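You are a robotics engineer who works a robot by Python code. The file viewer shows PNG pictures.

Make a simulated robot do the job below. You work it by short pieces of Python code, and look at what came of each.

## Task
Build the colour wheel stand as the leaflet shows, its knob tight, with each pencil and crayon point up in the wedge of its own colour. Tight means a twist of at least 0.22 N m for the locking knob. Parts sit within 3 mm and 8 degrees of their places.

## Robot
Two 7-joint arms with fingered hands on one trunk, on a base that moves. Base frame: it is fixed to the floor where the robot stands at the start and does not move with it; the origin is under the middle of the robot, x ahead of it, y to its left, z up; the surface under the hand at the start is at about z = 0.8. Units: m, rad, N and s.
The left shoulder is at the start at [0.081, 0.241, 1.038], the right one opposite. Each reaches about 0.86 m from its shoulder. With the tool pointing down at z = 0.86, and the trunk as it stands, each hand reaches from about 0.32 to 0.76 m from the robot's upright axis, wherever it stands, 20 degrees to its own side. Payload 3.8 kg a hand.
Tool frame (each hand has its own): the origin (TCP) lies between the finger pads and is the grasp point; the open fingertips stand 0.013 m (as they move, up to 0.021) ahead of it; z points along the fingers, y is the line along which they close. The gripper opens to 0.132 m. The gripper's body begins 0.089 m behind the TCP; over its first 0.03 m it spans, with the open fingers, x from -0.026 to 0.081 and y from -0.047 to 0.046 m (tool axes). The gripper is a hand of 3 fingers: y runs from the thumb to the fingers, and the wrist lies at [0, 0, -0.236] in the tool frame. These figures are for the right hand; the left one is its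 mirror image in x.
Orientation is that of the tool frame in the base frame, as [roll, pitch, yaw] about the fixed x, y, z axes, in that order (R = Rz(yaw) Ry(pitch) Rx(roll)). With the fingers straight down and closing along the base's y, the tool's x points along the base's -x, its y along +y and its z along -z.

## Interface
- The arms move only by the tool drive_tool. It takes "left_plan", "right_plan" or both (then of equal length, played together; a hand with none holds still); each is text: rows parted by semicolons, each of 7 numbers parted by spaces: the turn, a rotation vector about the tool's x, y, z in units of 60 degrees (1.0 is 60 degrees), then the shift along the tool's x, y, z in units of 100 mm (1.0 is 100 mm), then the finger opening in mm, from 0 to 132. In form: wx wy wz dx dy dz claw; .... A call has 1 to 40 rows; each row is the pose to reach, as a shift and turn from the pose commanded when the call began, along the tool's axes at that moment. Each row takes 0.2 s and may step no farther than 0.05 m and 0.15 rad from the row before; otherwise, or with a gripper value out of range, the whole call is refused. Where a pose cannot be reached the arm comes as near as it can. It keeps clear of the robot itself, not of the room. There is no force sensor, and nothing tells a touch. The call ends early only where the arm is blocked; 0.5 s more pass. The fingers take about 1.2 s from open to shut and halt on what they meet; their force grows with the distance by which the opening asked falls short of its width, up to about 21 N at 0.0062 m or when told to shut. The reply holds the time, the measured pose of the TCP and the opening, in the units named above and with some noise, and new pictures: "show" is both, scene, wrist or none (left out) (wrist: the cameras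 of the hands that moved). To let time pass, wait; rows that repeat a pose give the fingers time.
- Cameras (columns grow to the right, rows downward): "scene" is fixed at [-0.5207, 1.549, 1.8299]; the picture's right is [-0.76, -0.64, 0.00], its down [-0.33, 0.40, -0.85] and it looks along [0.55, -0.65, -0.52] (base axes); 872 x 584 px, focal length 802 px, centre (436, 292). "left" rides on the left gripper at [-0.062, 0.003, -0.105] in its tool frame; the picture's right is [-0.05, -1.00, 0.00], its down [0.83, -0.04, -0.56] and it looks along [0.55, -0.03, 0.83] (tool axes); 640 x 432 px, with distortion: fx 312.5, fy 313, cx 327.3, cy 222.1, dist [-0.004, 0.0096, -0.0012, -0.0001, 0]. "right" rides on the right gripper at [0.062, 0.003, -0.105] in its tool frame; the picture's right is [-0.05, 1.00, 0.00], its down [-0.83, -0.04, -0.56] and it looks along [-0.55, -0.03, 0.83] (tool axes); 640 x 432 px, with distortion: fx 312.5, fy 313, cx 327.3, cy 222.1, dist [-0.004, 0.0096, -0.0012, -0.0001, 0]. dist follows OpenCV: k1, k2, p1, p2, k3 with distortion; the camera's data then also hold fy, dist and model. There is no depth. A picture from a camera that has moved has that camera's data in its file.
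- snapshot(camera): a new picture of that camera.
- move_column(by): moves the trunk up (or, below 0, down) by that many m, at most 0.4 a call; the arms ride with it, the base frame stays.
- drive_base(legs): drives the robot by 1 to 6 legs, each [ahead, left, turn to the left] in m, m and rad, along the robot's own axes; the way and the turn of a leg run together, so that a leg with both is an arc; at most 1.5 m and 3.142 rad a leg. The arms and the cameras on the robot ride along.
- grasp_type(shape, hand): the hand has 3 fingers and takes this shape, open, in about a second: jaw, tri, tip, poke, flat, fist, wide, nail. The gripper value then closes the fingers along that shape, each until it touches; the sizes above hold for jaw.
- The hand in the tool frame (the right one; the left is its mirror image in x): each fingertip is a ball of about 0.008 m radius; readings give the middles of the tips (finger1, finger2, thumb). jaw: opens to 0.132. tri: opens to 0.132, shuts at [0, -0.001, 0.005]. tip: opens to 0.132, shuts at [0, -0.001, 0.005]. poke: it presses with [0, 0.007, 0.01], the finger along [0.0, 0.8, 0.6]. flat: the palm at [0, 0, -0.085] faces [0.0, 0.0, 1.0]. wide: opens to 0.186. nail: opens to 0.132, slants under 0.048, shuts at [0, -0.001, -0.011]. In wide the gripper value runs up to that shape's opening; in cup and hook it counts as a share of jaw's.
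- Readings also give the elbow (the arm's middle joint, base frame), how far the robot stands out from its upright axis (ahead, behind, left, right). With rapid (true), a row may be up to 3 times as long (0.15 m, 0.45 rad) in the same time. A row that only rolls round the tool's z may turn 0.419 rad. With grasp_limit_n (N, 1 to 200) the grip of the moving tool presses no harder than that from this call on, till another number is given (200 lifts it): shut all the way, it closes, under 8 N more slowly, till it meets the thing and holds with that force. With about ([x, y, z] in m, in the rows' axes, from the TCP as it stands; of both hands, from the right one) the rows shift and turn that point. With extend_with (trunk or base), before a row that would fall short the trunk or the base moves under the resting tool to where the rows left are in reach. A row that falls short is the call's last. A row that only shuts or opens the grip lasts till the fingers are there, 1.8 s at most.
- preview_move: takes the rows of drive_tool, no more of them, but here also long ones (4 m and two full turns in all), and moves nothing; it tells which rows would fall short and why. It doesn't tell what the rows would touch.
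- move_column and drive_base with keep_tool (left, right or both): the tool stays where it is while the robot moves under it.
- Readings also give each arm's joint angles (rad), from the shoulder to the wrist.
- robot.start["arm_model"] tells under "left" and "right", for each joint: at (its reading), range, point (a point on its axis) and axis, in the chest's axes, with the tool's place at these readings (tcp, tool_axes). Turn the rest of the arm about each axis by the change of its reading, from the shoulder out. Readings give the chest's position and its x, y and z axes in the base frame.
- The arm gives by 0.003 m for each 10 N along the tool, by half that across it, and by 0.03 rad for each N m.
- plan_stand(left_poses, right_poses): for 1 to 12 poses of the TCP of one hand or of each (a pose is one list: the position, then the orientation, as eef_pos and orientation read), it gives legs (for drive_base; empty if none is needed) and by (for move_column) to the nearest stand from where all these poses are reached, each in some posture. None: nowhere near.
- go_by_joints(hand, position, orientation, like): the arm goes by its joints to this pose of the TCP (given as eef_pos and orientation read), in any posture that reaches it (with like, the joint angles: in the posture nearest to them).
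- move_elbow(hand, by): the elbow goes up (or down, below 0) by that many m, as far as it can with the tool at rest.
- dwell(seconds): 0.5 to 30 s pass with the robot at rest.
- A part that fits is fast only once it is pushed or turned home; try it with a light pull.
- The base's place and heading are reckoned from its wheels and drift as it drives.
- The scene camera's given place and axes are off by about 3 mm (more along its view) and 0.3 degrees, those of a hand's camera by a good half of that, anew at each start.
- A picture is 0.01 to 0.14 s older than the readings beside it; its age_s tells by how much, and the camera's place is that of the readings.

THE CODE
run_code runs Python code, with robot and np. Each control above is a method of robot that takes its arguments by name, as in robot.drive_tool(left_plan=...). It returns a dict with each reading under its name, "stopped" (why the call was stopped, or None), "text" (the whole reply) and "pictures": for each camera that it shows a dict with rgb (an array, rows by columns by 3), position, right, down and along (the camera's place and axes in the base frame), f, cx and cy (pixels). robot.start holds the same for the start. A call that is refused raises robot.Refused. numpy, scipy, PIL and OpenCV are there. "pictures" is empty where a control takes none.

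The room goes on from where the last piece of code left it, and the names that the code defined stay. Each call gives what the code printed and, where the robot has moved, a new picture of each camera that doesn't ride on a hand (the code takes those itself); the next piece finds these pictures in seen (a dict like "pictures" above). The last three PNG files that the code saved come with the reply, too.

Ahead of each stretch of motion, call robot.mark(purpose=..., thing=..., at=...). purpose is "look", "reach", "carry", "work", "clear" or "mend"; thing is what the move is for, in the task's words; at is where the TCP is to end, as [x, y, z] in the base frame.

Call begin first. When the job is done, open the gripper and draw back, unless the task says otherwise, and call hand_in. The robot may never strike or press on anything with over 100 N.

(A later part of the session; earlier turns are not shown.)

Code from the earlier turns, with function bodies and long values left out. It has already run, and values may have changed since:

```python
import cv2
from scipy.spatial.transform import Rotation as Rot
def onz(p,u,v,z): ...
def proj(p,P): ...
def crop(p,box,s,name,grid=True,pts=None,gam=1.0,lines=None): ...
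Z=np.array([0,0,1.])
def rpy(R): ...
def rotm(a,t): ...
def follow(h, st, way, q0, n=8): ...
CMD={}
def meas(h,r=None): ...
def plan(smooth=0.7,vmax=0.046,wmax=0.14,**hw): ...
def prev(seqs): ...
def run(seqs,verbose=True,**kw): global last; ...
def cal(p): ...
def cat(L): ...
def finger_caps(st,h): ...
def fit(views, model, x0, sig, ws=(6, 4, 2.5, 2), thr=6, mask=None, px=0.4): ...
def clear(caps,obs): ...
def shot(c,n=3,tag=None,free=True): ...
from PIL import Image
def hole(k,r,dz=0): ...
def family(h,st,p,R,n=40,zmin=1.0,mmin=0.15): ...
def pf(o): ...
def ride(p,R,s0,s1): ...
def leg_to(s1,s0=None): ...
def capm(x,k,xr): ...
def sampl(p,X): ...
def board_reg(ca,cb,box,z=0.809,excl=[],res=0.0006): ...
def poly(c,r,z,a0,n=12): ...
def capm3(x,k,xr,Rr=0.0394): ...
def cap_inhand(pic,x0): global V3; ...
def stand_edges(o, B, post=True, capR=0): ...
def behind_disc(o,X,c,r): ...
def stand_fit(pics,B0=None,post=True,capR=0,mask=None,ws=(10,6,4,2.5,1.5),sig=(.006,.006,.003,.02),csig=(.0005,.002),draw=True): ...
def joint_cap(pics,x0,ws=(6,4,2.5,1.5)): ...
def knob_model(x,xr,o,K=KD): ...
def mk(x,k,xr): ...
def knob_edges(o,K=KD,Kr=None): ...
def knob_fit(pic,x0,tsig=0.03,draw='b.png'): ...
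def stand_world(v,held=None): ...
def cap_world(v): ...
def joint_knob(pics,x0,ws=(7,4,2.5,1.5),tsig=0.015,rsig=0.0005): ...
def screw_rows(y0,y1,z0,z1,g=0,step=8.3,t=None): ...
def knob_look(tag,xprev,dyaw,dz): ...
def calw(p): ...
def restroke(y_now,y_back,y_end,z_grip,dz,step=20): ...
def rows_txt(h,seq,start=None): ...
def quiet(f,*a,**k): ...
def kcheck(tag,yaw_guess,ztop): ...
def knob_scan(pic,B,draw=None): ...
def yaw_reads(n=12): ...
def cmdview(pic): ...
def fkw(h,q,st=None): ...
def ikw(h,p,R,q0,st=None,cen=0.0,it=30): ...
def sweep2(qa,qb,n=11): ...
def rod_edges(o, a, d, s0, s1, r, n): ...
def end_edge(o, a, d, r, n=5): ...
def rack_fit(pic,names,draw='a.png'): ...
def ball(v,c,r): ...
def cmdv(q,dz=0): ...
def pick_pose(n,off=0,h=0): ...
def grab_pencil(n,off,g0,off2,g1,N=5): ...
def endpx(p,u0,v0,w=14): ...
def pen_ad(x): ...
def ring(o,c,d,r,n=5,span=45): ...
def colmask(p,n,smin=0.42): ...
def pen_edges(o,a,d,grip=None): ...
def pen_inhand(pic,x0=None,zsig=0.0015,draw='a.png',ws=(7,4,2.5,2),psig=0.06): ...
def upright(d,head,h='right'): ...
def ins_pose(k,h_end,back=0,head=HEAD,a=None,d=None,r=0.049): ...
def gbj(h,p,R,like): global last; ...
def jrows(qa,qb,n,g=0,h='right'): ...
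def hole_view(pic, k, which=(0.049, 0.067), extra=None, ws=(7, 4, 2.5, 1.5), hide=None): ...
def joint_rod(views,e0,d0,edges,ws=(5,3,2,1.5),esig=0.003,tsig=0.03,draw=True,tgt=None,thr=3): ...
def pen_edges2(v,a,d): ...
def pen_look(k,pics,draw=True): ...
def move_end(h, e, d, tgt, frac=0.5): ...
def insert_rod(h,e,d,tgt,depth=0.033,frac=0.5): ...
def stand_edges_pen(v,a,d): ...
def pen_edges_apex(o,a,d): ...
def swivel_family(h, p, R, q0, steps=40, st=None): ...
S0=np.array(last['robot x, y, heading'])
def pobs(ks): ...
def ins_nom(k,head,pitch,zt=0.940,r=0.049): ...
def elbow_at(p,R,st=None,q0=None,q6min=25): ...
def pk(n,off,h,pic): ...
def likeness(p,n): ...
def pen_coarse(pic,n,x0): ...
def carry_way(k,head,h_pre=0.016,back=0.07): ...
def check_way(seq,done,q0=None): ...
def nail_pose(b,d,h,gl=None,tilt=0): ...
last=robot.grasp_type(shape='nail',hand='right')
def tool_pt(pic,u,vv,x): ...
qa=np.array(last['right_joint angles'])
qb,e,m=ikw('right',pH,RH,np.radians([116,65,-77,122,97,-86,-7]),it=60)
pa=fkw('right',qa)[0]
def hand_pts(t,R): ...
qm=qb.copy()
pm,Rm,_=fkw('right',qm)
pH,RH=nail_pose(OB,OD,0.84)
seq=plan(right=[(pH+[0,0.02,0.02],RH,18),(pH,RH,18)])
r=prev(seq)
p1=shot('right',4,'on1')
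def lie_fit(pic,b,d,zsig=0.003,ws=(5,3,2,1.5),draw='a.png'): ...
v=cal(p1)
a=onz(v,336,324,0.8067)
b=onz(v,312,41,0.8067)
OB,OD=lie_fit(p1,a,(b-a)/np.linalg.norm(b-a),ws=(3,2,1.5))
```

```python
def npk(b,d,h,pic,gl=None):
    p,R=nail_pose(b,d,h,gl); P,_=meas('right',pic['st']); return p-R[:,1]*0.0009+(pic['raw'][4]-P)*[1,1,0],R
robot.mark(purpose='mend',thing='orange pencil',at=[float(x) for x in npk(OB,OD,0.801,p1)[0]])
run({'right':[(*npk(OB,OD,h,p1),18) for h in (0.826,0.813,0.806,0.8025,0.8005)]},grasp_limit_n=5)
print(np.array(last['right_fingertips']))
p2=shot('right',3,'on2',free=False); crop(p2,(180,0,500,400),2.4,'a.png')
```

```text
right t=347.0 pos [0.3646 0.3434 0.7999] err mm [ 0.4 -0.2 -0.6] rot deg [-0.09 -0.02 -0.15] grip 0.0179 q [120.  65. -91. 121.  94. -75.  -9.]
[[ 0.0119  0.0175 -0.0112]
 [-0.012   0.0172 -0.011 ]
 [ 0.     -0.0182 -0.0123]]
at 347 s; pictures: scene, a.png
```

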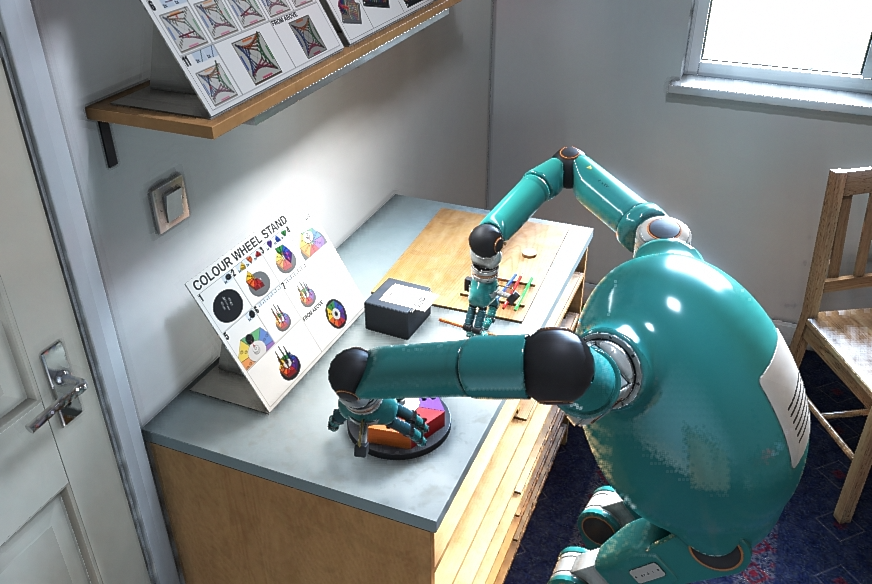

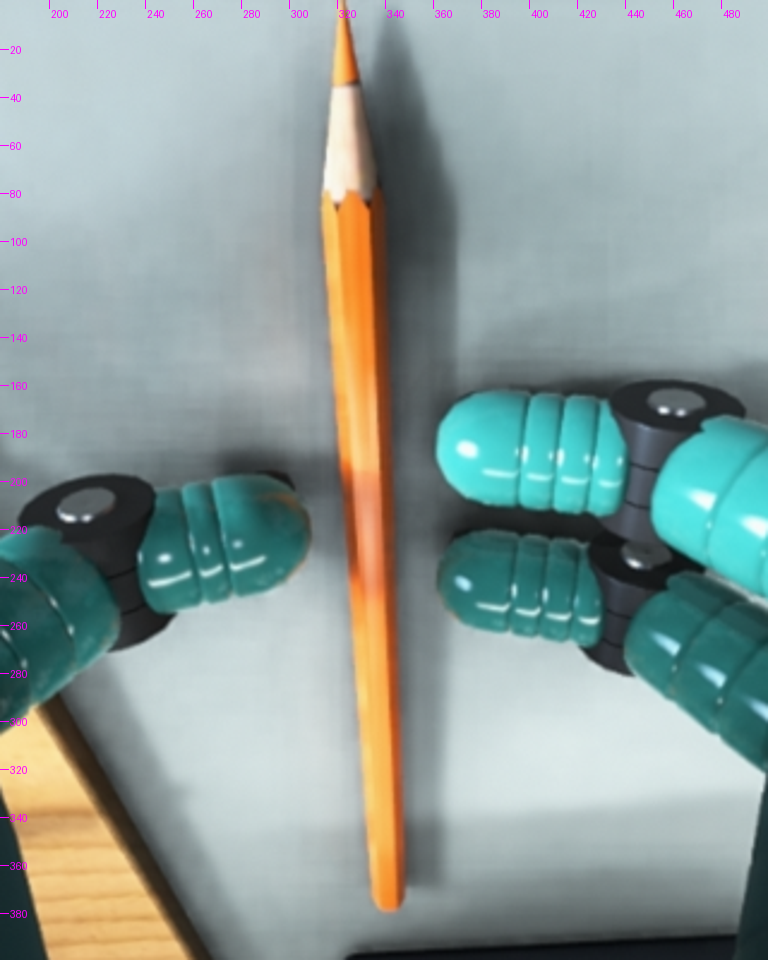

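```python
def tipshift(pa,pb,boxes={'f1':(364,165,470,208),'f2':(364,226,440,262),'th':(200,203,306,250)}):
    out={}
    for k,(x0,y0,x1,y1) in boxes.items():
        f=lambda p: cv2.GaussianBlur(cv2.cvtColor(p['rgb'],cv2.COLOR_RGB2HSV)[...,1].astype(np.float32),(0,0),0.8)
        A,B=f(pa),f(pb); T=A[y0-6:y1+6,x0-6:x1+6]; W=np.array([[1,0,x0-6],[0,1,y0-6]],np.float32)
        try: cc,W=cv2.findTransformECC(T,B,W,cv2.MOTION_TRANSLATION,(3,60,1e-5)); out[k]=(round(float(W[0,2]-x0+6),2),round(float(W[1,2]-y0+6),2))
        except Exception as e: out[k]=None
    return out
print(tipshift(p1,p2))
x0=[0.0,-0.004,0,0,0.112]
pen_inhand(p2,x0=x0,ws=(4,2.5,1.5),psig=0.002,zsig=0.003)
```

```text
{'f1': (-0.34, 0.06), 'f2': (-0.15, -0.47), 'th': (-0.31, -0.13)}
pencil in hand: y -0.41 z -4.08 yaw -0.14 pitch 0.03 len 112.1 end [-112.1   -0.1   -4. ] 78 0.15
at 347 s; pictures: a.png
```

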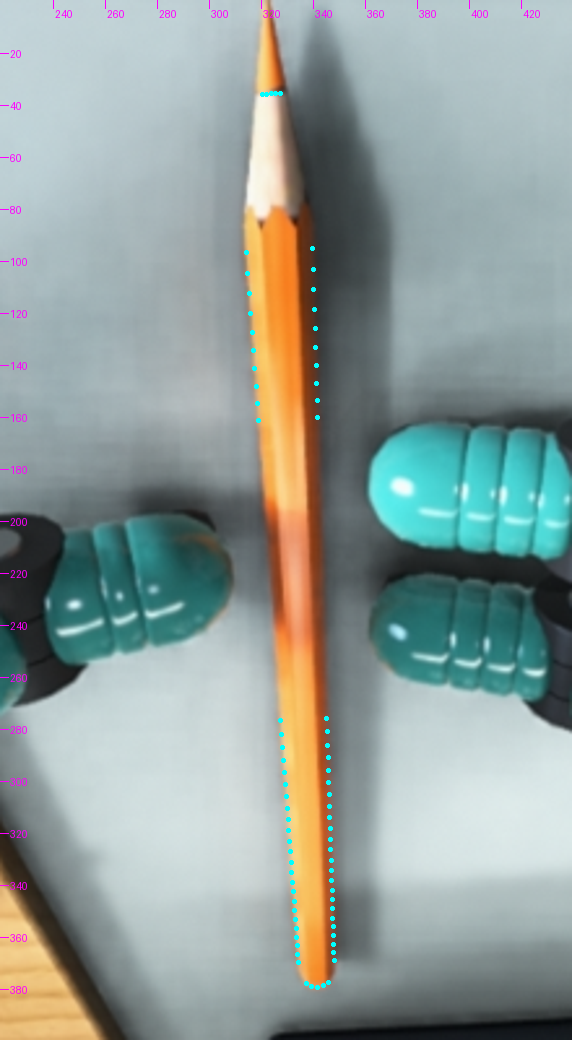

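```python
p0,R0_,_=CMD['right']
run({'right':[(p0-Z*0.0032,R0_,18)]})
print(np.array(last['right_fingertips']))
p3=shot('right',3,'on3',free=False); print(tipshift(p2,p3))
pen_inhand(p3,x0=[-0.0004,-0.007,0,0,0.112],ws=(4,2.5,1.5),psig=0.002,zsig=0.003);
```

```text
right t=347.4 pos [0.3646 0.3452 0.7981] err mm [0.4 1.6 0.8] rot deg [-0.09 -0.02 -0.27] grip 0.0179 q [120.  65. -91. 121.  93. -75.  -9.]
[[ 0.0119  0.0175 -0.0112]
 [-0.012   0.0172 -0.011 ]
 [ 0.     -0.0182 -0.0123]]
{'f1': (-0.05, -0.1), 'f2': (-0.19, -0.05), 'th': (-0.05, 0.05)}
pencil in hand: y -0.29 z -7.37 yaw -0.16 pitch 0.03 len 112.1 end [-112.1    0.    -7.3] 78 0.13
at 347 s; pictures: scene, a.png
```

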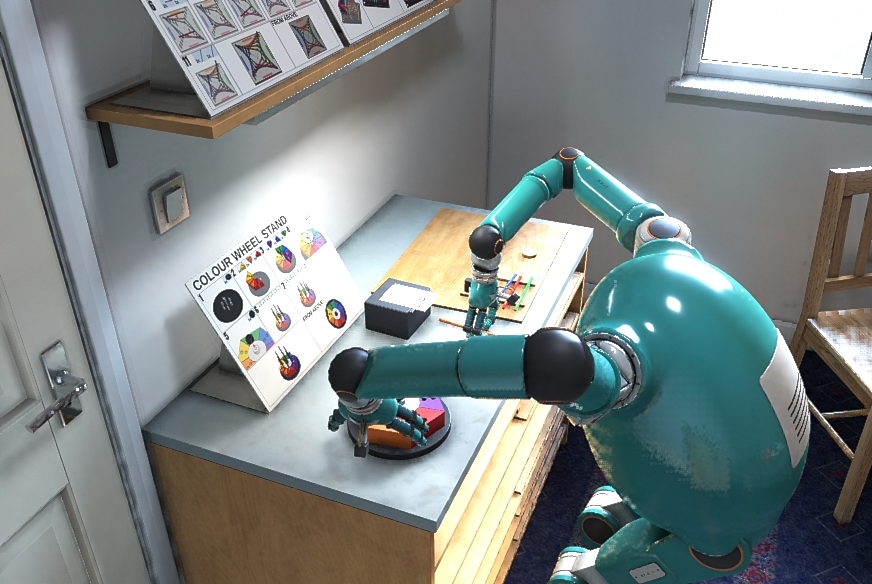

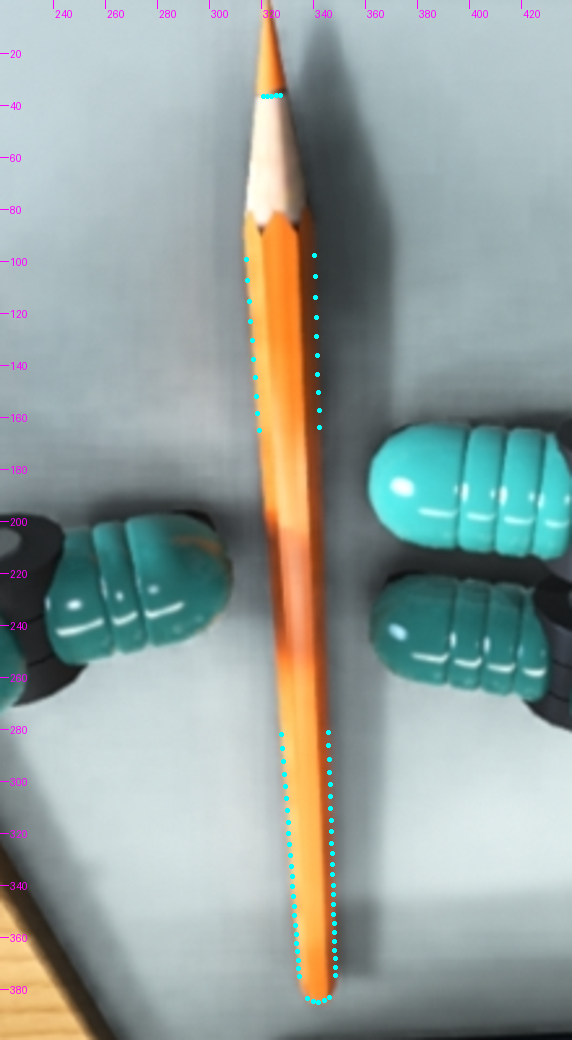

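```python
p0,R0_,_=CMD['right']
run({'right':[(p0-Z*0.0025,R0_,18)]})
print(np.array(last['right_fingertips']))
p4=shot('right',3,'on4',free=False); print(tipshift(p3,p4))
pen_inhand(p4,x0=[-0.0004,-0.009,0,0,0.112],ws=(4,2.5,1.5),psig=0.002,zsig=0.003);
```

```text
right t=347.9 pos [0.363  0.3442 0.7957] err mm [-1.2  0.6  0.9] rot deg [ 0.06 -0.1  -0.15] grip 0.0183 q [119.  65. -91. 121.  93. -75.  -9.]
[[ 0.0119  0.0175 -0.0112]
 [-0.012   0.0172 -0.011 ]
 [ 0.     -0.0182 -0.0123]]
{'f1': (-0.35, 0.6), 'f2': (-0.23, 0.71), 'th': (0.04, 0.06)}
pencil in hand: y -0.56 z -8.11 yaw -0.14 pitch 0.05 len 112.6 end [-112.6   -0.3   -8. ] 78 0.17
at 348 s; pictures: scene, a.png
```

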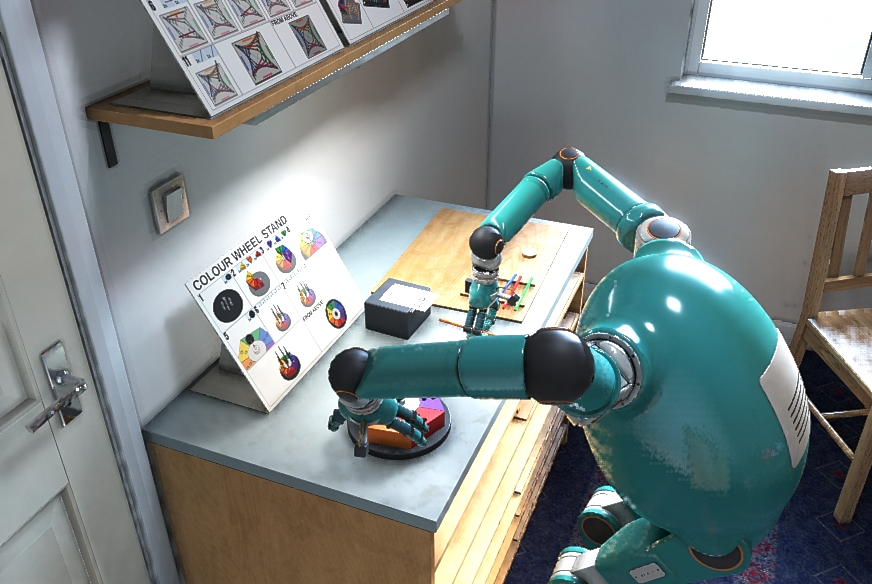

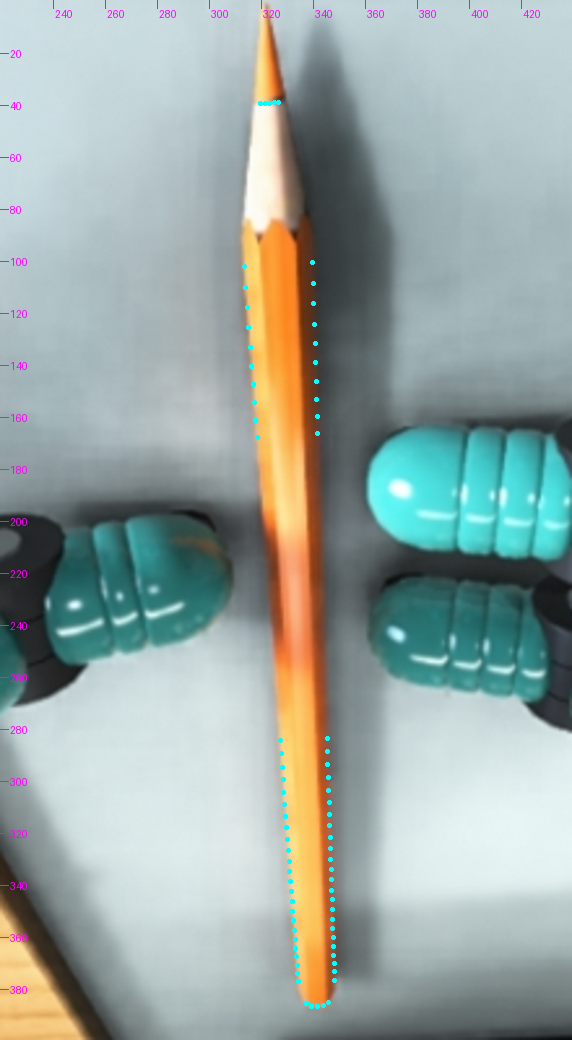

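```python
p0,R0_,_=CMD['right']
run({'right':[(p0,R0_,0)]},grasp_limit_n=5)
print(np.array(last['right_fingertips']))
p5=shot('right',2,'on5',free=False)
crop(p5,(220,0,440,400),2.6,'b.png')
```

```text
right t=348.6 pos [0.3627 0.3442 0.7959] err mm [-1.5  0.6  1.1] rot deg [ 0.06 -0.1  -0.15] grip 0.0066 q [119.  65. -91. 121.  93. -75.  -9.]
[[ 0.0113  0.0105 -0.0108]
 [-0.0116  0.0112 -0.0109]
 [-0.0003 -0.0118 -0.012 ]]
at 349 s; pictures: scene, b.png
```

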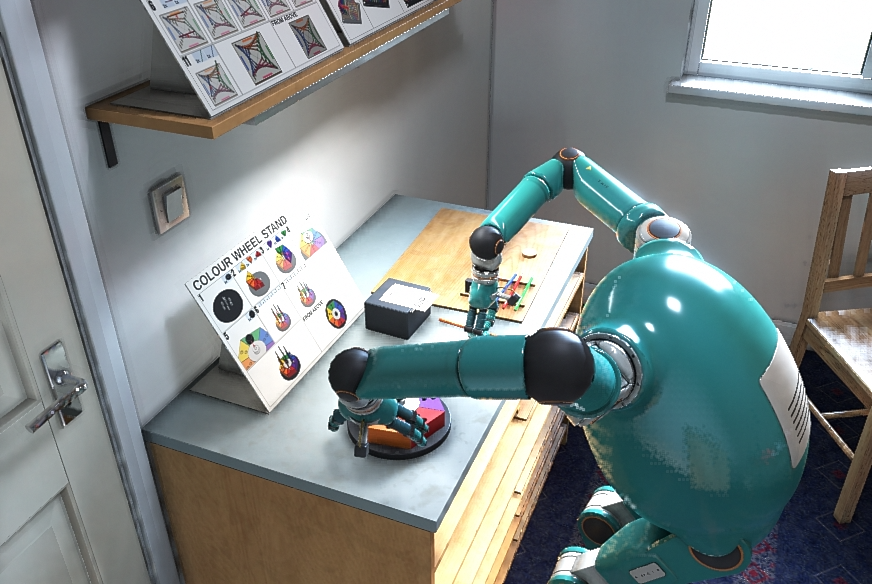

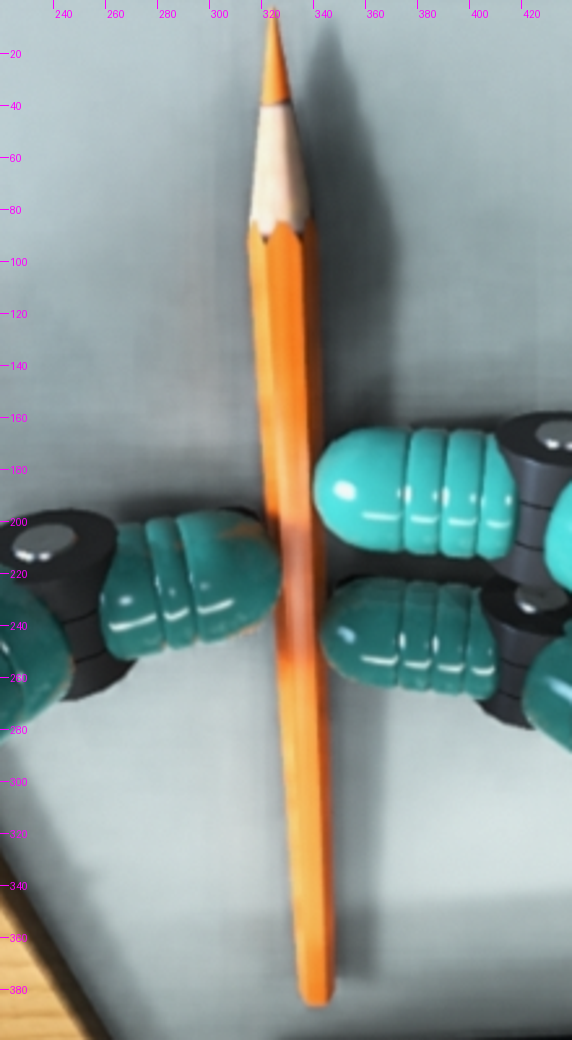

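```python
robot.mark(purpose='carry',thing='orange pencil',at=[float(x) for x in p0+Z*0.03])
run({'right':[(p0+Z*z,R0_,0) for z in (0.0012,0.0018,0.0024,0.007,0.015,0.023,0.03)]})
print(np.array(last['right_fingertips']))
p6=shot('right',3,'on6')
x0=pen_coarse(p6,'orange',[0,-0.008,0,0,0.1126])
ia,idr,ix=pen_inhand(p6,x0=x0,ws=(4,2.5,1.5),zsig=0.0015)
```

```text
right t=350.5 pos [0.3645 0.3426 0.8259] err mm [ 0.3 -1.   1.1] rot deg [ 0.03  0.01 -0.27] grip 0.0029 q [123.  66. -90. 121.  97. -77. -10.]
[[ 0.0117  0.0085 -0.0124]
 [-0.0124  0.0079 -0.012 ]
 [ 0.     -0.0097 -0.0127]]
coarse [ 0.6847 -0.0005 -0.2    -1.    ]
pencil in hand: y -0.82 z -8.05 yaw -0.10 pitch 0.32 len 113.0 end [-113.    -0.6   -7.4] 78 0.2
at 351 s; pictures: scene, a.png
```

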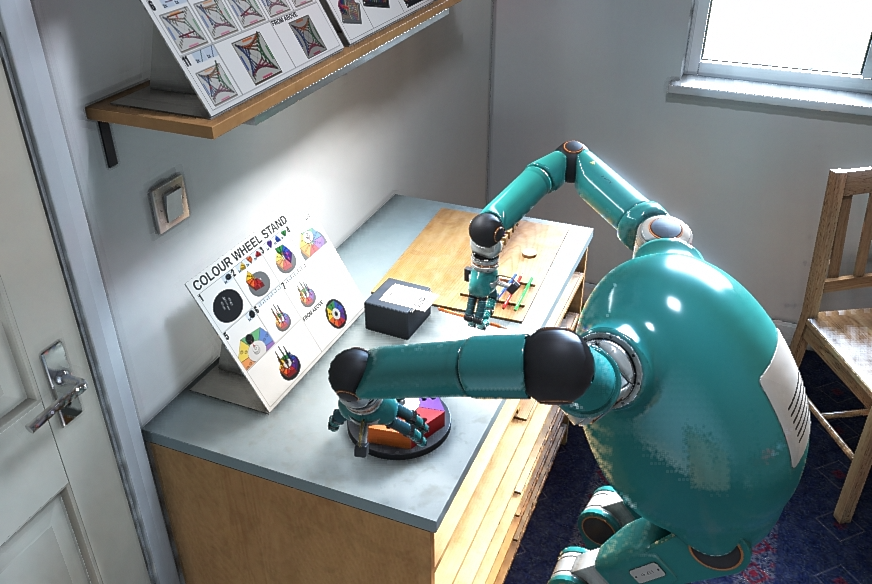

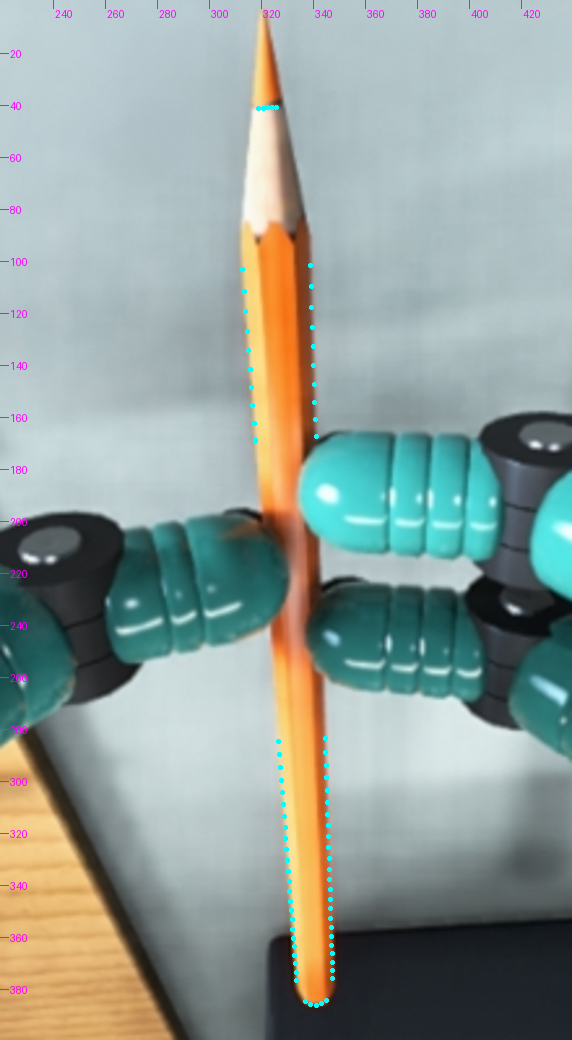

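```python
finger_caps_jaw=finger_caps
def finger_caps(st,h):
    if st.get(h+'_shape')!='nail': return finger_caps_jaw(st,h)
    P,R=meas(h,st); T=np.array(st[h+'_fingertips']); caps=[]
    for i,t in enumerate(T):
        sg=1 if i<2 else -1; y=abs(t[1])
        dip=y+(0.020 if i<2 else 0.0215); pip=(0.0437 if i<2 else 0.046)+0.5*y
        pts=[P+R@np.array(q) for q in [t,[t[0],sg*dip,-0.020],[t[0],sg*pip,-0.050],[t[0],sg*0.034,-0.092]]]
        caps+=[(pts[0],pts[1],0.009),(pts[1],pts[2],0.0115),(pts[2],pts[3],0.0135)]
    caps.append((P+R@[0,0.02,-0.11],P+R@[0,-0.02,-0.11],0.03)); return caps
SHAPE={'right':'nail','left':'jaw'}
def hand_caps(P,R,g,h='right'):
    nail=SHAPE[h]=='nail'; yf=g/2000+0.0075; yt=g/2000+0.009; zt=-0.012 if nail else 0.005
    st={h+'_shape':SHAPE[h],h+'_eef_pos':P,h+'_orientation':rpy(R),h+'_fingertips':[[0.012,yf,zt],[-0.012,yf,zt],[0,-yt,zt]]}
    caps=finger_caps(st,h)[:-1]; sx=1 if h=='right' else -1
    caps=[(a,b,r-0.001) for a,b,r in caps]
    for y in (-0.022,0,0.022): caps.append((P+R@[0,y,-0.108],P+R@[0,y*0.6,-0.15],0.026))
    caps+=[(P+R@[0,0,-0.15],P+R@[0,0,-0.236],0.036),(P+R@[sx*0.066,0.003,-0.108],P+R@[sx*0.074,0.003,-0.122],0.016),(P+R@[sx*0.02,0,-0.125],P+R@[sx*0.07,0,-0.125],0.009)]
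    return caps
for head in (88,92,96,100):
    p,R=ins_pose(2,-0.025,0,head); print(head,[round(clear(hand_caps(p,R,g),pobs([1]))[0]*1e3,1) for g in (3,14,18)])
def carry_way2(k,head,h_pre=0.014,back=0.07):
    p0,R0_,_=CMD['right']
    pa,Ra=ins_pose(k,0.06,back,head); pb,Rb=ins_pose(k,0.05,0,head); pc,Rc=ins_pose(k,h_pre,0,head)
    w=Rot.from_matrix(Ra@R0_.T).as_rotvec(); Rm=Rot.from_rotvec(w*0.12).as_matrix()@R0_
    return [(p0+[-0.012,0.02,0.085],Rm,0),(pa,Ra,0),(pb,Rb,0,0.03),(pc,Rc,0,0.025)]
way=carry_way2(2,94); seq=plan(right=way); prev(seq); check_way(seq,[1])
```

```text
88 [np.float64(5.4), np.float64(0.8), np.float64(-0.7)]
92 [np.float64(3.4), np.float64(-1.2), np.float64(-2.9)]
96 [np.float64(1.2), np.float64(-3.2), np.float64(-4.9)]
100 [np.float64(-1.2), np.float64(-5.4), np.float64(-7.1)]
rows 22 | every row is in reach
right fingertips at the last pose, as now bent (base frame): [[0.284, 0.733, 0.993], [0.284, 0.733, 0.969], [0.266, 0.73, 0.981]]
[0.363 0.346 0.834] end [0.474 0.367 0.84 ] [121.  67. -85. 121.  99. -79. -10.] el [0.347 0.048 1.119] hand 272 pen 331
[0.353 0.365 0.897] end [0.466 0.372 0.889] [121.  69. -76. 116. 112. -82.  -8.] el [0.342 0.039 1.126] hand 268 pen 310
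[0.342 0.406 0.926] end [0.452 0.396 0.898] [115.  66. -67. 111. 119. -81.  -0.] el [0.349 0.047 1.104] hand 248 pen 272
[0.332 0.451 0.943] end [0.432 0.429 0.894] [107.  62. -57. 108. 121. -77.  10.] el [0.357 0.057 1.067] hand 217 pen 233
[0.322 0.495 0.96 ] end [0.407 0.466 0.891] [ 99.  56. -47. 108. 119. -70.  21.] el [0.361 0.071 1.023] hand 191 pen 199
[0.311 0.54  0.977] end [0.377 0.508 0.89 ] [ 92.  50. -41. 110. 113. -62.  35.] el [0.359 0.088 0.979] hand 162 pen 163
[0.301 0.585 0.993] end [0.345 0.556 0.893] [ 87.  44. -39. 114. 102. -50.  50.] el [0.353 0.108 0.941] hand 135 pen 119
[0.295 0.608 1.002] end [0.328 0.582 0.897] [ 86.  41. -39. 116.  94. -44.  60.] el [0.349 0.12  0.927] hand 119 pen 92
[0.29 0.63 1.01] end [0.312 0.61  0.901] [ 85.  38. -41. 117.  83. -38.  73.] el [0.346 0.135 0.914] hand 100 pen 64
[0.285 0.653 1.019] end [0.296 0.638 0.907] [ 83.  32. -41. 118.  68. -35.  87.] el [0.337 0.158 0.893] hand 81 pen 39
[0.281 0.677 1.024] end [0.283 0.667 0.911] [ 80.  24. -40. 117.  56. -37.  95.] el [0.32  0.192 0.866] hand 60 pen 21
[0.278 0.704 1.022] end [0.278 0.696 0.909] [ 80.  18. -40. 114.  51. -38.  96.] el [0.307 0.222 0.855] hand 35 pen 15
[0.276 0.729 1.016] end [0.276 0.721 0.903] [ 80.  14. -41. 109.  49. -37.  95.] el [0.301 0.244 0.853] hand 12 pen 21
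[0.275 0.742 1.002] end [0.275 0.734 0.889] [ 80.  13. -42. 106.  49. -35.  93.] el [0.295 0.25  0.848] hand 3 pen 25
[0.275 0.744 0.986] end [0.275 0.736 0.873] [ 78.  13. -43. 105.  49. -33.  91.] el [0.29  0.247 0.842] hand 2 pen 25
[0.275 0.744 0.981] end [0.275 0.736 0.868] [ 78.  13. -44. 105.  49. -33.  90.] el [0.288 0.246 0.839] hand 2 pen 25
at 351 s; pictures: scene
```

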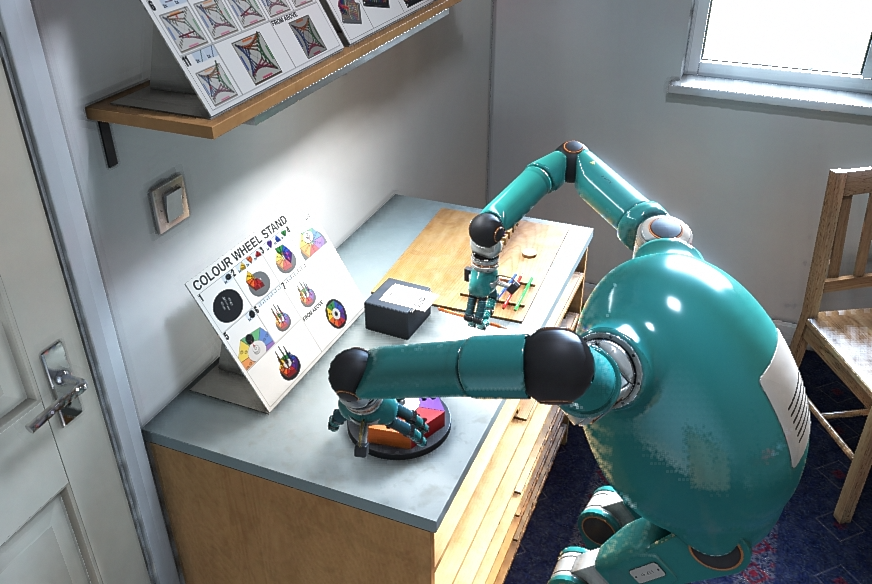

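```python
qa=np.array(last['right_joint angles'])
pa_,Ra_=ins_pose(2,0.06,0.07,90)
fam=swivel_family('right',pa_,Ra_,np.radians([130,40,-100,115,95,25,85]),steps=30)
for q,e in fam[::3]: print(np.degrees(q).round(0),e.round(3))
```

```text
[118.  45. -84. 123. 161.  27.  21.] [0.377 0.161 1.078]
[124.  45. -90. 123. 153.  30.  32.] [0.374 0.166 1.107]
[130.  45. -98. 123. 146.  33.  44.] [0.367 0.175 1.139]
[ 138.   43. -106.  123.  141.   37.   54.] [0.357 0.188 1.172]
[ 148.   39. -117.  123.  136.   45.   67.] [0.334 0.214 1.218]
[ 156.   35. -126.  122.  134.   52.   76.] [0.308 0.24  1.251]
[ 163.   28. -134.  122.  134.   60.   85.] [0.276 0.272 1.277]
at 351 s; pictures: none, as the robot has not moved
```

```python
qb,e,m=ikw('right',pa_,Ra_,np.radians([135,44,-103,123,143,35,50]),it=60)
def sim_joint(qa,qb,n=13):
    pa=fkw('right',qa)[0]; pb=fkw('right',qb)[0]; dl=(pb-pa)/np.linalg.norm(pb-pa)
    for s in np.linspace(0,1,n):
        t,R,Pj=fkw('right',qa+(qb-qa)*s); w=t-pa; e=t+R@ia
        print('%.2f'%s,t.round(3),'end',e.round(3),'tip',(e+R@idr*0.175).round(3),'off %.3f'%np.linalg.norm(w-dl*(w@dl)),'el',Pj[3].round(3))
sim_joint(qa,qb)
way=carry_way2(2,90); out=follow('right',S0,[(w[0],w[1]) for w in way[1:]]+[ins_pose(2,-0.025,0,90)],qb)
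for o in out: print(np.degrees(o[0]).round(0),'m %.2f'%o[1],o[3].round(3))
```

```text
0.00 [0.366 0.344 0.824] end [0.477 0.367 0.831] tip [0.306 0.33  0.833] off 0.000 el [0.348 0.053 1.125]
0.08 [0.342 0.388 0.825] end [0.455 0.402 0.826] tip [0.282 0.377 0.836] off 0.026 el [0.351 0.063 1.127]
0.17 [0.319 0.43  0.832] end [0.432 0.435 0.824] tip [0.259 0.422 0.847] off 0.048 el [0.354 0.074 1.13 ]
0.25 [0.296 0.469 0.843] end [0.408 0.466 0.824] tip [0.238 0.464 0.865] off 0.064 el [0.357 0.084 1.132]
0.33 [0.277 0.505 0.86 ] end [0.384 0.494 0.827] tip [0.22  0.504 0.887] off 0.075 el [0.359 0.095 1.135]
0.42 [0.26  0.539 0.879] end [0.362 0.521 0.832] tip [0.208 0.539 0.914] off 0.080 el [0.361 0.106 1.137]
0.50 [0.248 0.569 0.901] end [0.34  0.547 0.839] tip [0.201 0.571 0.942] off 0.081 el [0.362 0.117 1.14 ]
0.58 [0.241 0.596 0.925] end [0.321 0.571 0.849] tip [0.2   0.599 0.972] off 0.077 el [0.363 0.128 1.143]
0.67 [0.239 0.619 0.948] end [0.305 0.593 0.86 ] tip [0.205 0.622 1.001] off 0.068 el [0.364 0.139 1.146]
0.75 [0.242 0.639 0.971] end [0.291 0.614 0.872] tip [0.216 0.64  1.028] off 0.055 el [0.364 0.15  1.149]
0.83 [0.249 0.654 0.992] end [0.282 0.633 0.886] tip [0.232 0.654 1.052] off 0.039 el [0.364 0.161 1.152]
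0.92 [0.261 0.666 1.011] end [0.276 0.65  0.9  ] tip [0.252 0.663 1.073] off 0.021 el [0.363 0.172 1.155]
1.00 [0.276 0.674 1.027] end [0.275 0.666 0.914] tip [0.275 0.666 1.089] off 0.000 el [0.362 0.183 1.159]
[ 135.   44. -103.  123.  143.   36.   51.] m 0.37 [0.361 0.183 1.161]
[ 135.   32. -102.  110.  144.   35.   52.] m 0.35 [0.354 0.251 1.149]
[ 127.   31. -100.  109.  142.   34.   47.] m 0.35 [0.364 0.25  1.105]
[119.  29. -98. 106. 138.  33.  43.] m 0.40 [0.368 0.248 1.058]
at 351 s; pictures: none, as the robot has not moved
```

```python
p0,R0_,_=CMD['right']
robot.mark(purpose='carry',thing='orange pencil',at=[float(x) for x in ins_pose(2,-0.025,0,90)[0]])
run({'right':[(p0+np.array([-0.01,0.025,0.06])*s,R0_,0) for s in (0.4,0.8,1)]})
gbj('right',pa_,Ra_,qb); print(last['right_elbow'],np.array(last['right_fingertips']))
p6=shot('right',3,'on7'); pl=shot('left',3,'on7')
x0=pen_coarse(p6,'orange',ix)
ia,idr,ix=pen_inhand(p6,x0=ix,ws=(4,2.5,1.5),zsig=0.001)
Image.fromarray(p6['rgb']).resize((1280,864)).save('b.png')
```

```text
right t=351.6 pos [0.3538 0.3687 0.8861] err mm [-0.4  0.1  1.3] rot deg [-0.11  0.09 -0.27] grip 0.0029 q [129.  63. -86. 119. 105. -82.  -8.]
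right t=355.3 pos [0.2758 0.675  1.0268] err mm [ 0.   1.  -0.2] rot deg [ 0.11 -0.12  0.09] grip 0.0024 q [ 131.   45. -100.  123.  144.   34.   47.]
[0.3646, 0.177, 1.1438] [[ 0.0117  0.0085 -0.0124]
 [-0.0124  0.0079 -0.012 ]
 [ 0.     -0.0097 -0.0127]]
coarse [ 0.9876 -0.0005 -0.2     0.5   ]
pencil in hand: y -0.69 z -6.67 yaw -0.43 pitch 0.18 len 113.2 end [-113.2    0.2   -6.3] 78 0.3
at 355 s; pictures: scene, a.png, b.png
```

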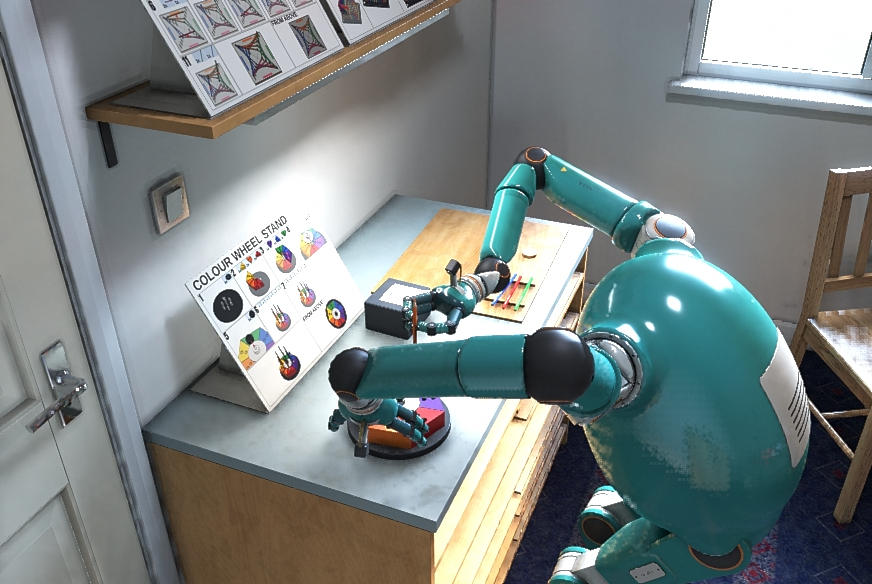

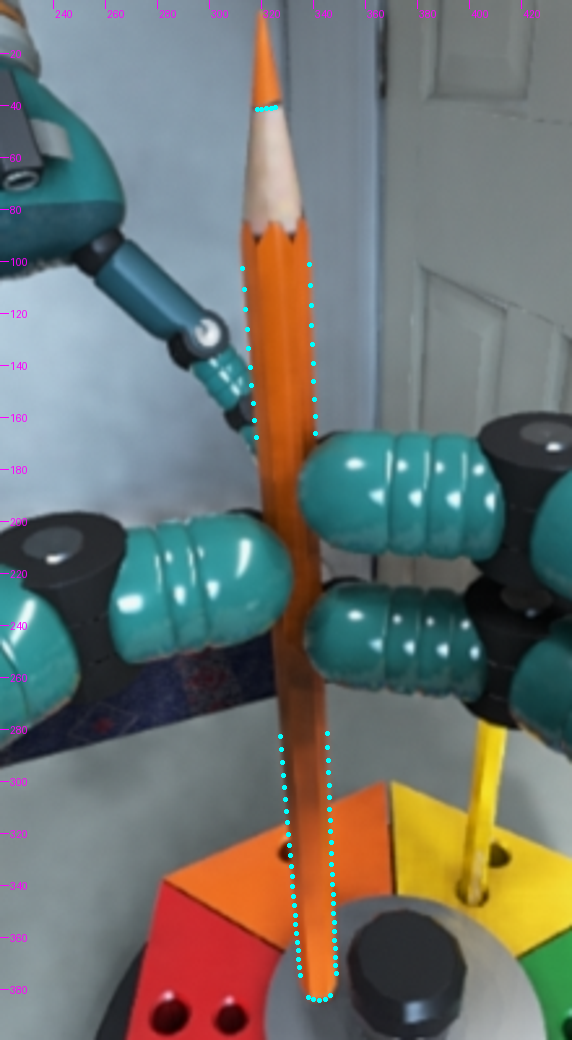

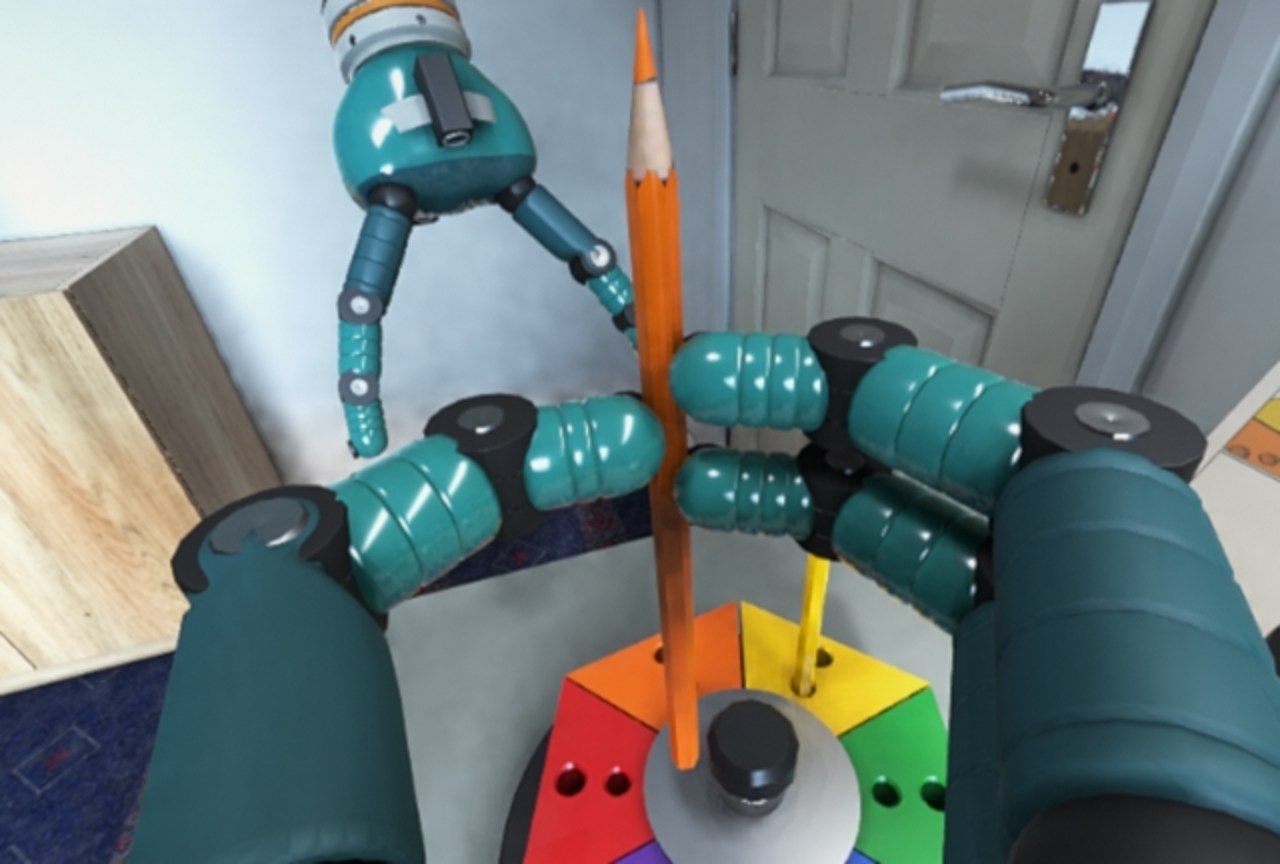

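```python
for k in (3,1): vv=hole_view(p6,k); print(k,(vv['shift']*1e3).round(1),vv['hfit'])
sh=hole_view(p6,3)['shift']*[1,1,0]
pb,Rb=ins_pose(2,0.048,0.012,90); pc,Rc=ins_pose(2,0.012,0,90)
seq=plan(right=[(pb+sh,Rb,0,0.035),(pc+sh,Rc,0,0.022)]); check_way(seq,[1])
```

```text
3 [ 1.9 -1.5 -2.3] (22, 0.36)
1 [ 2.1 -1.4 -2.2] (31, 0.82)
[0.276 0.681 1.026] end [0.276 0.674 0.912] [ 134.   43. -102.  122.  143.   35.   50.] el [0.362 0.189 1.157] hand 61 pen 22
[0.277 0.7   1.021] end [0.276 0.694 0.908] [ 134.   39. -102.  118.  143.   36.   51.] el [0.361 0.209 1.154] hand 41 pen 14
[0.277 0.723 1.011] end [0.277 0.716 0.898] [ 133.   35. -102.  114.  143.   35.   51.] el [0.361 0.231 1.142] hand 18 pen 14
[0.277 0.735 0.996] end [0.277 0.728 0.883] [ 130.   33. -100.  111.  142.   35.   49.] el [0.363 0.241 1.122] hand 8 pen 18
[0.278 0.74  0.983] end [0.277 0.733 0.87 ] [ 127.   31. -100.  109.  141.   34.   48.] el [0.365 0.245 1.107] hand 5 pen 22
[0.278 0.741 0.979] end [0.277 0.734 0.866] [ 127.   31. -100.  109.  141.   34.   48.] el [0.365 0.247 1.103] hand 4 pen 23
at 355 s; pictures: none, as the robot has not moved
```

```python
GL=0.113
run(seq); print(last['right_elbow'])
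pr=shot('right',3,'on8'); pl=shot('left',3,'on8')
e,d=pen_look(2,[pr,pl])
crop(pr,(200,150,520,432),3.4,'b.png')
```

```text
right t=357.0 pos [0.2785 0.74   0.9784] err mm [ 1.  -1.  -0.8] rot deg [-0.2  -0.1   0.16] grip 0.0024 q [126.  31. -99. 109. 140.  34.  47.]
[0.362, 0.2456, 1.1012]
predicted [ 1.09 -0.68 13.89] [-0.08  0.14]
end-hole mm [ 1.06 -0.42 12.67] lean deg [-0.07  0.5 ] 148 0.44 | shifts [array([ 0.8, -1.3, -2. ]), array([-0.4,  0. , -0.4])] [(20, 0.52), (32, 0.53)]
at 357 s; pictures: scene, t.png, a.png, b.png
```

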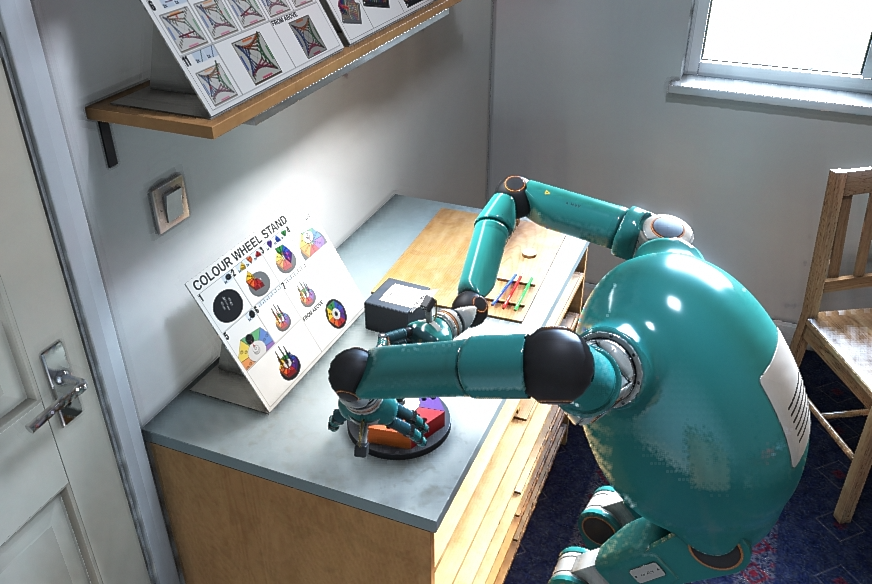

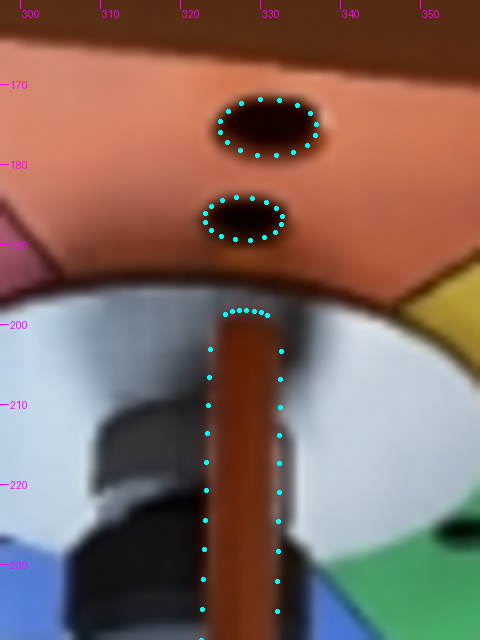

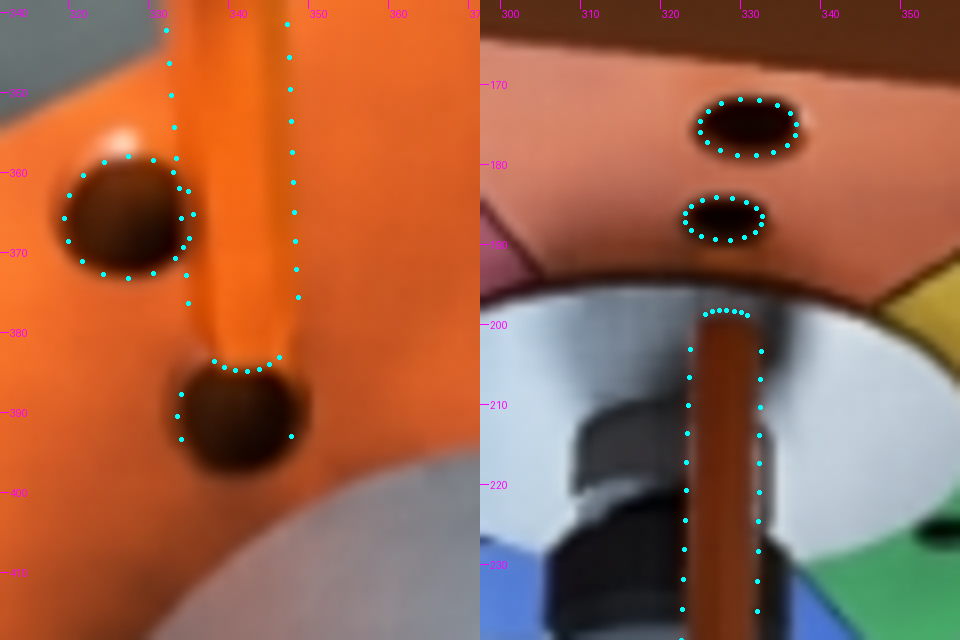

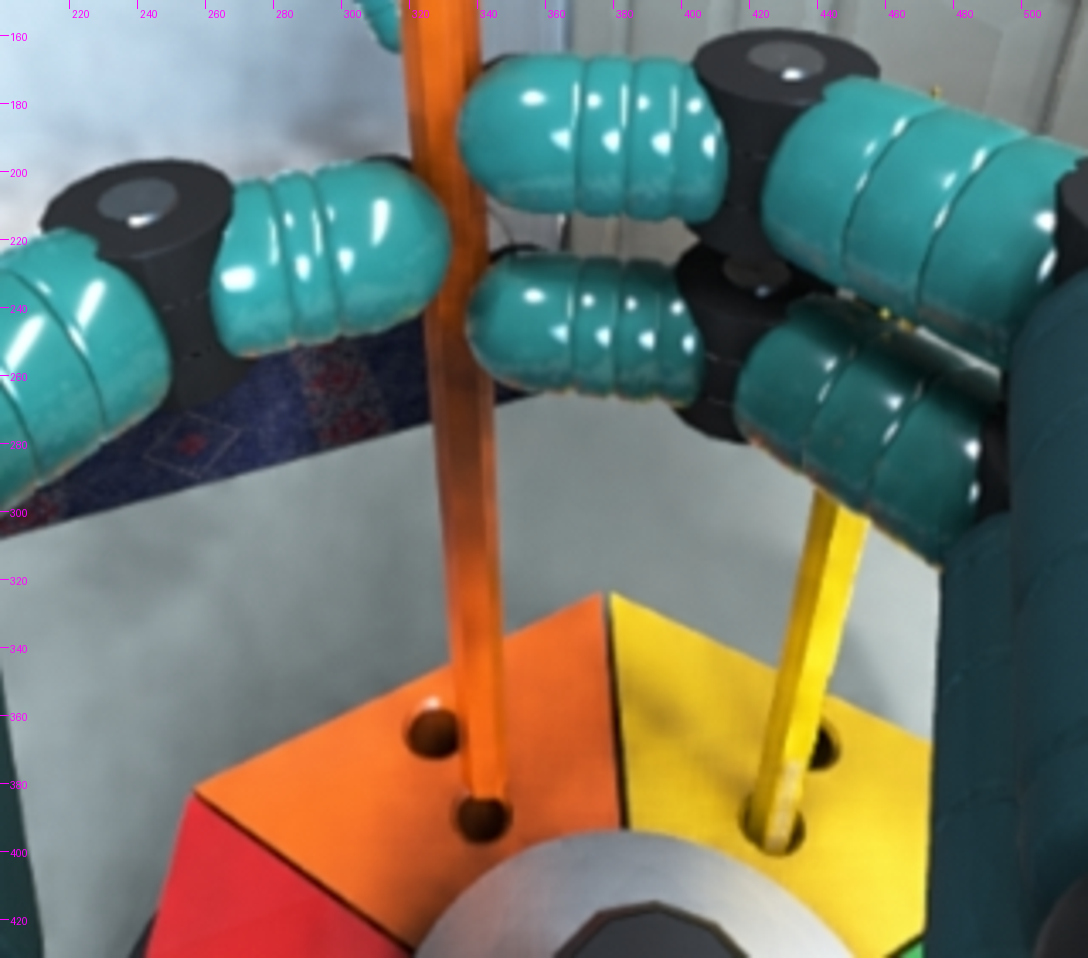

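```python
insert_rod('right',e,d,hole(2,0.049),depth=0.030); print(last['right_elbow'])
pr=shot('right',3,'on9',free=False); pl=shot('left',3,'on9')
crop(pr,(200,0,520,432),2.2,'a.png'); crop(pl,(240,120,420,400),3.4,'b.png',gam=0.7)
```

```text
right t=358.9 pos [0.2771 0.7418 0.936 ] err mm [ 0.6  0.8 -0.5] rot deg [-0.11  0.33  0.04] grip 0.0001 q [ 121.   29. -101.  106.  134.   35.   48.]
[0.3663, 0.2518, 1.0668]
at 359 s; pictures: scene, a.png, b.png
```

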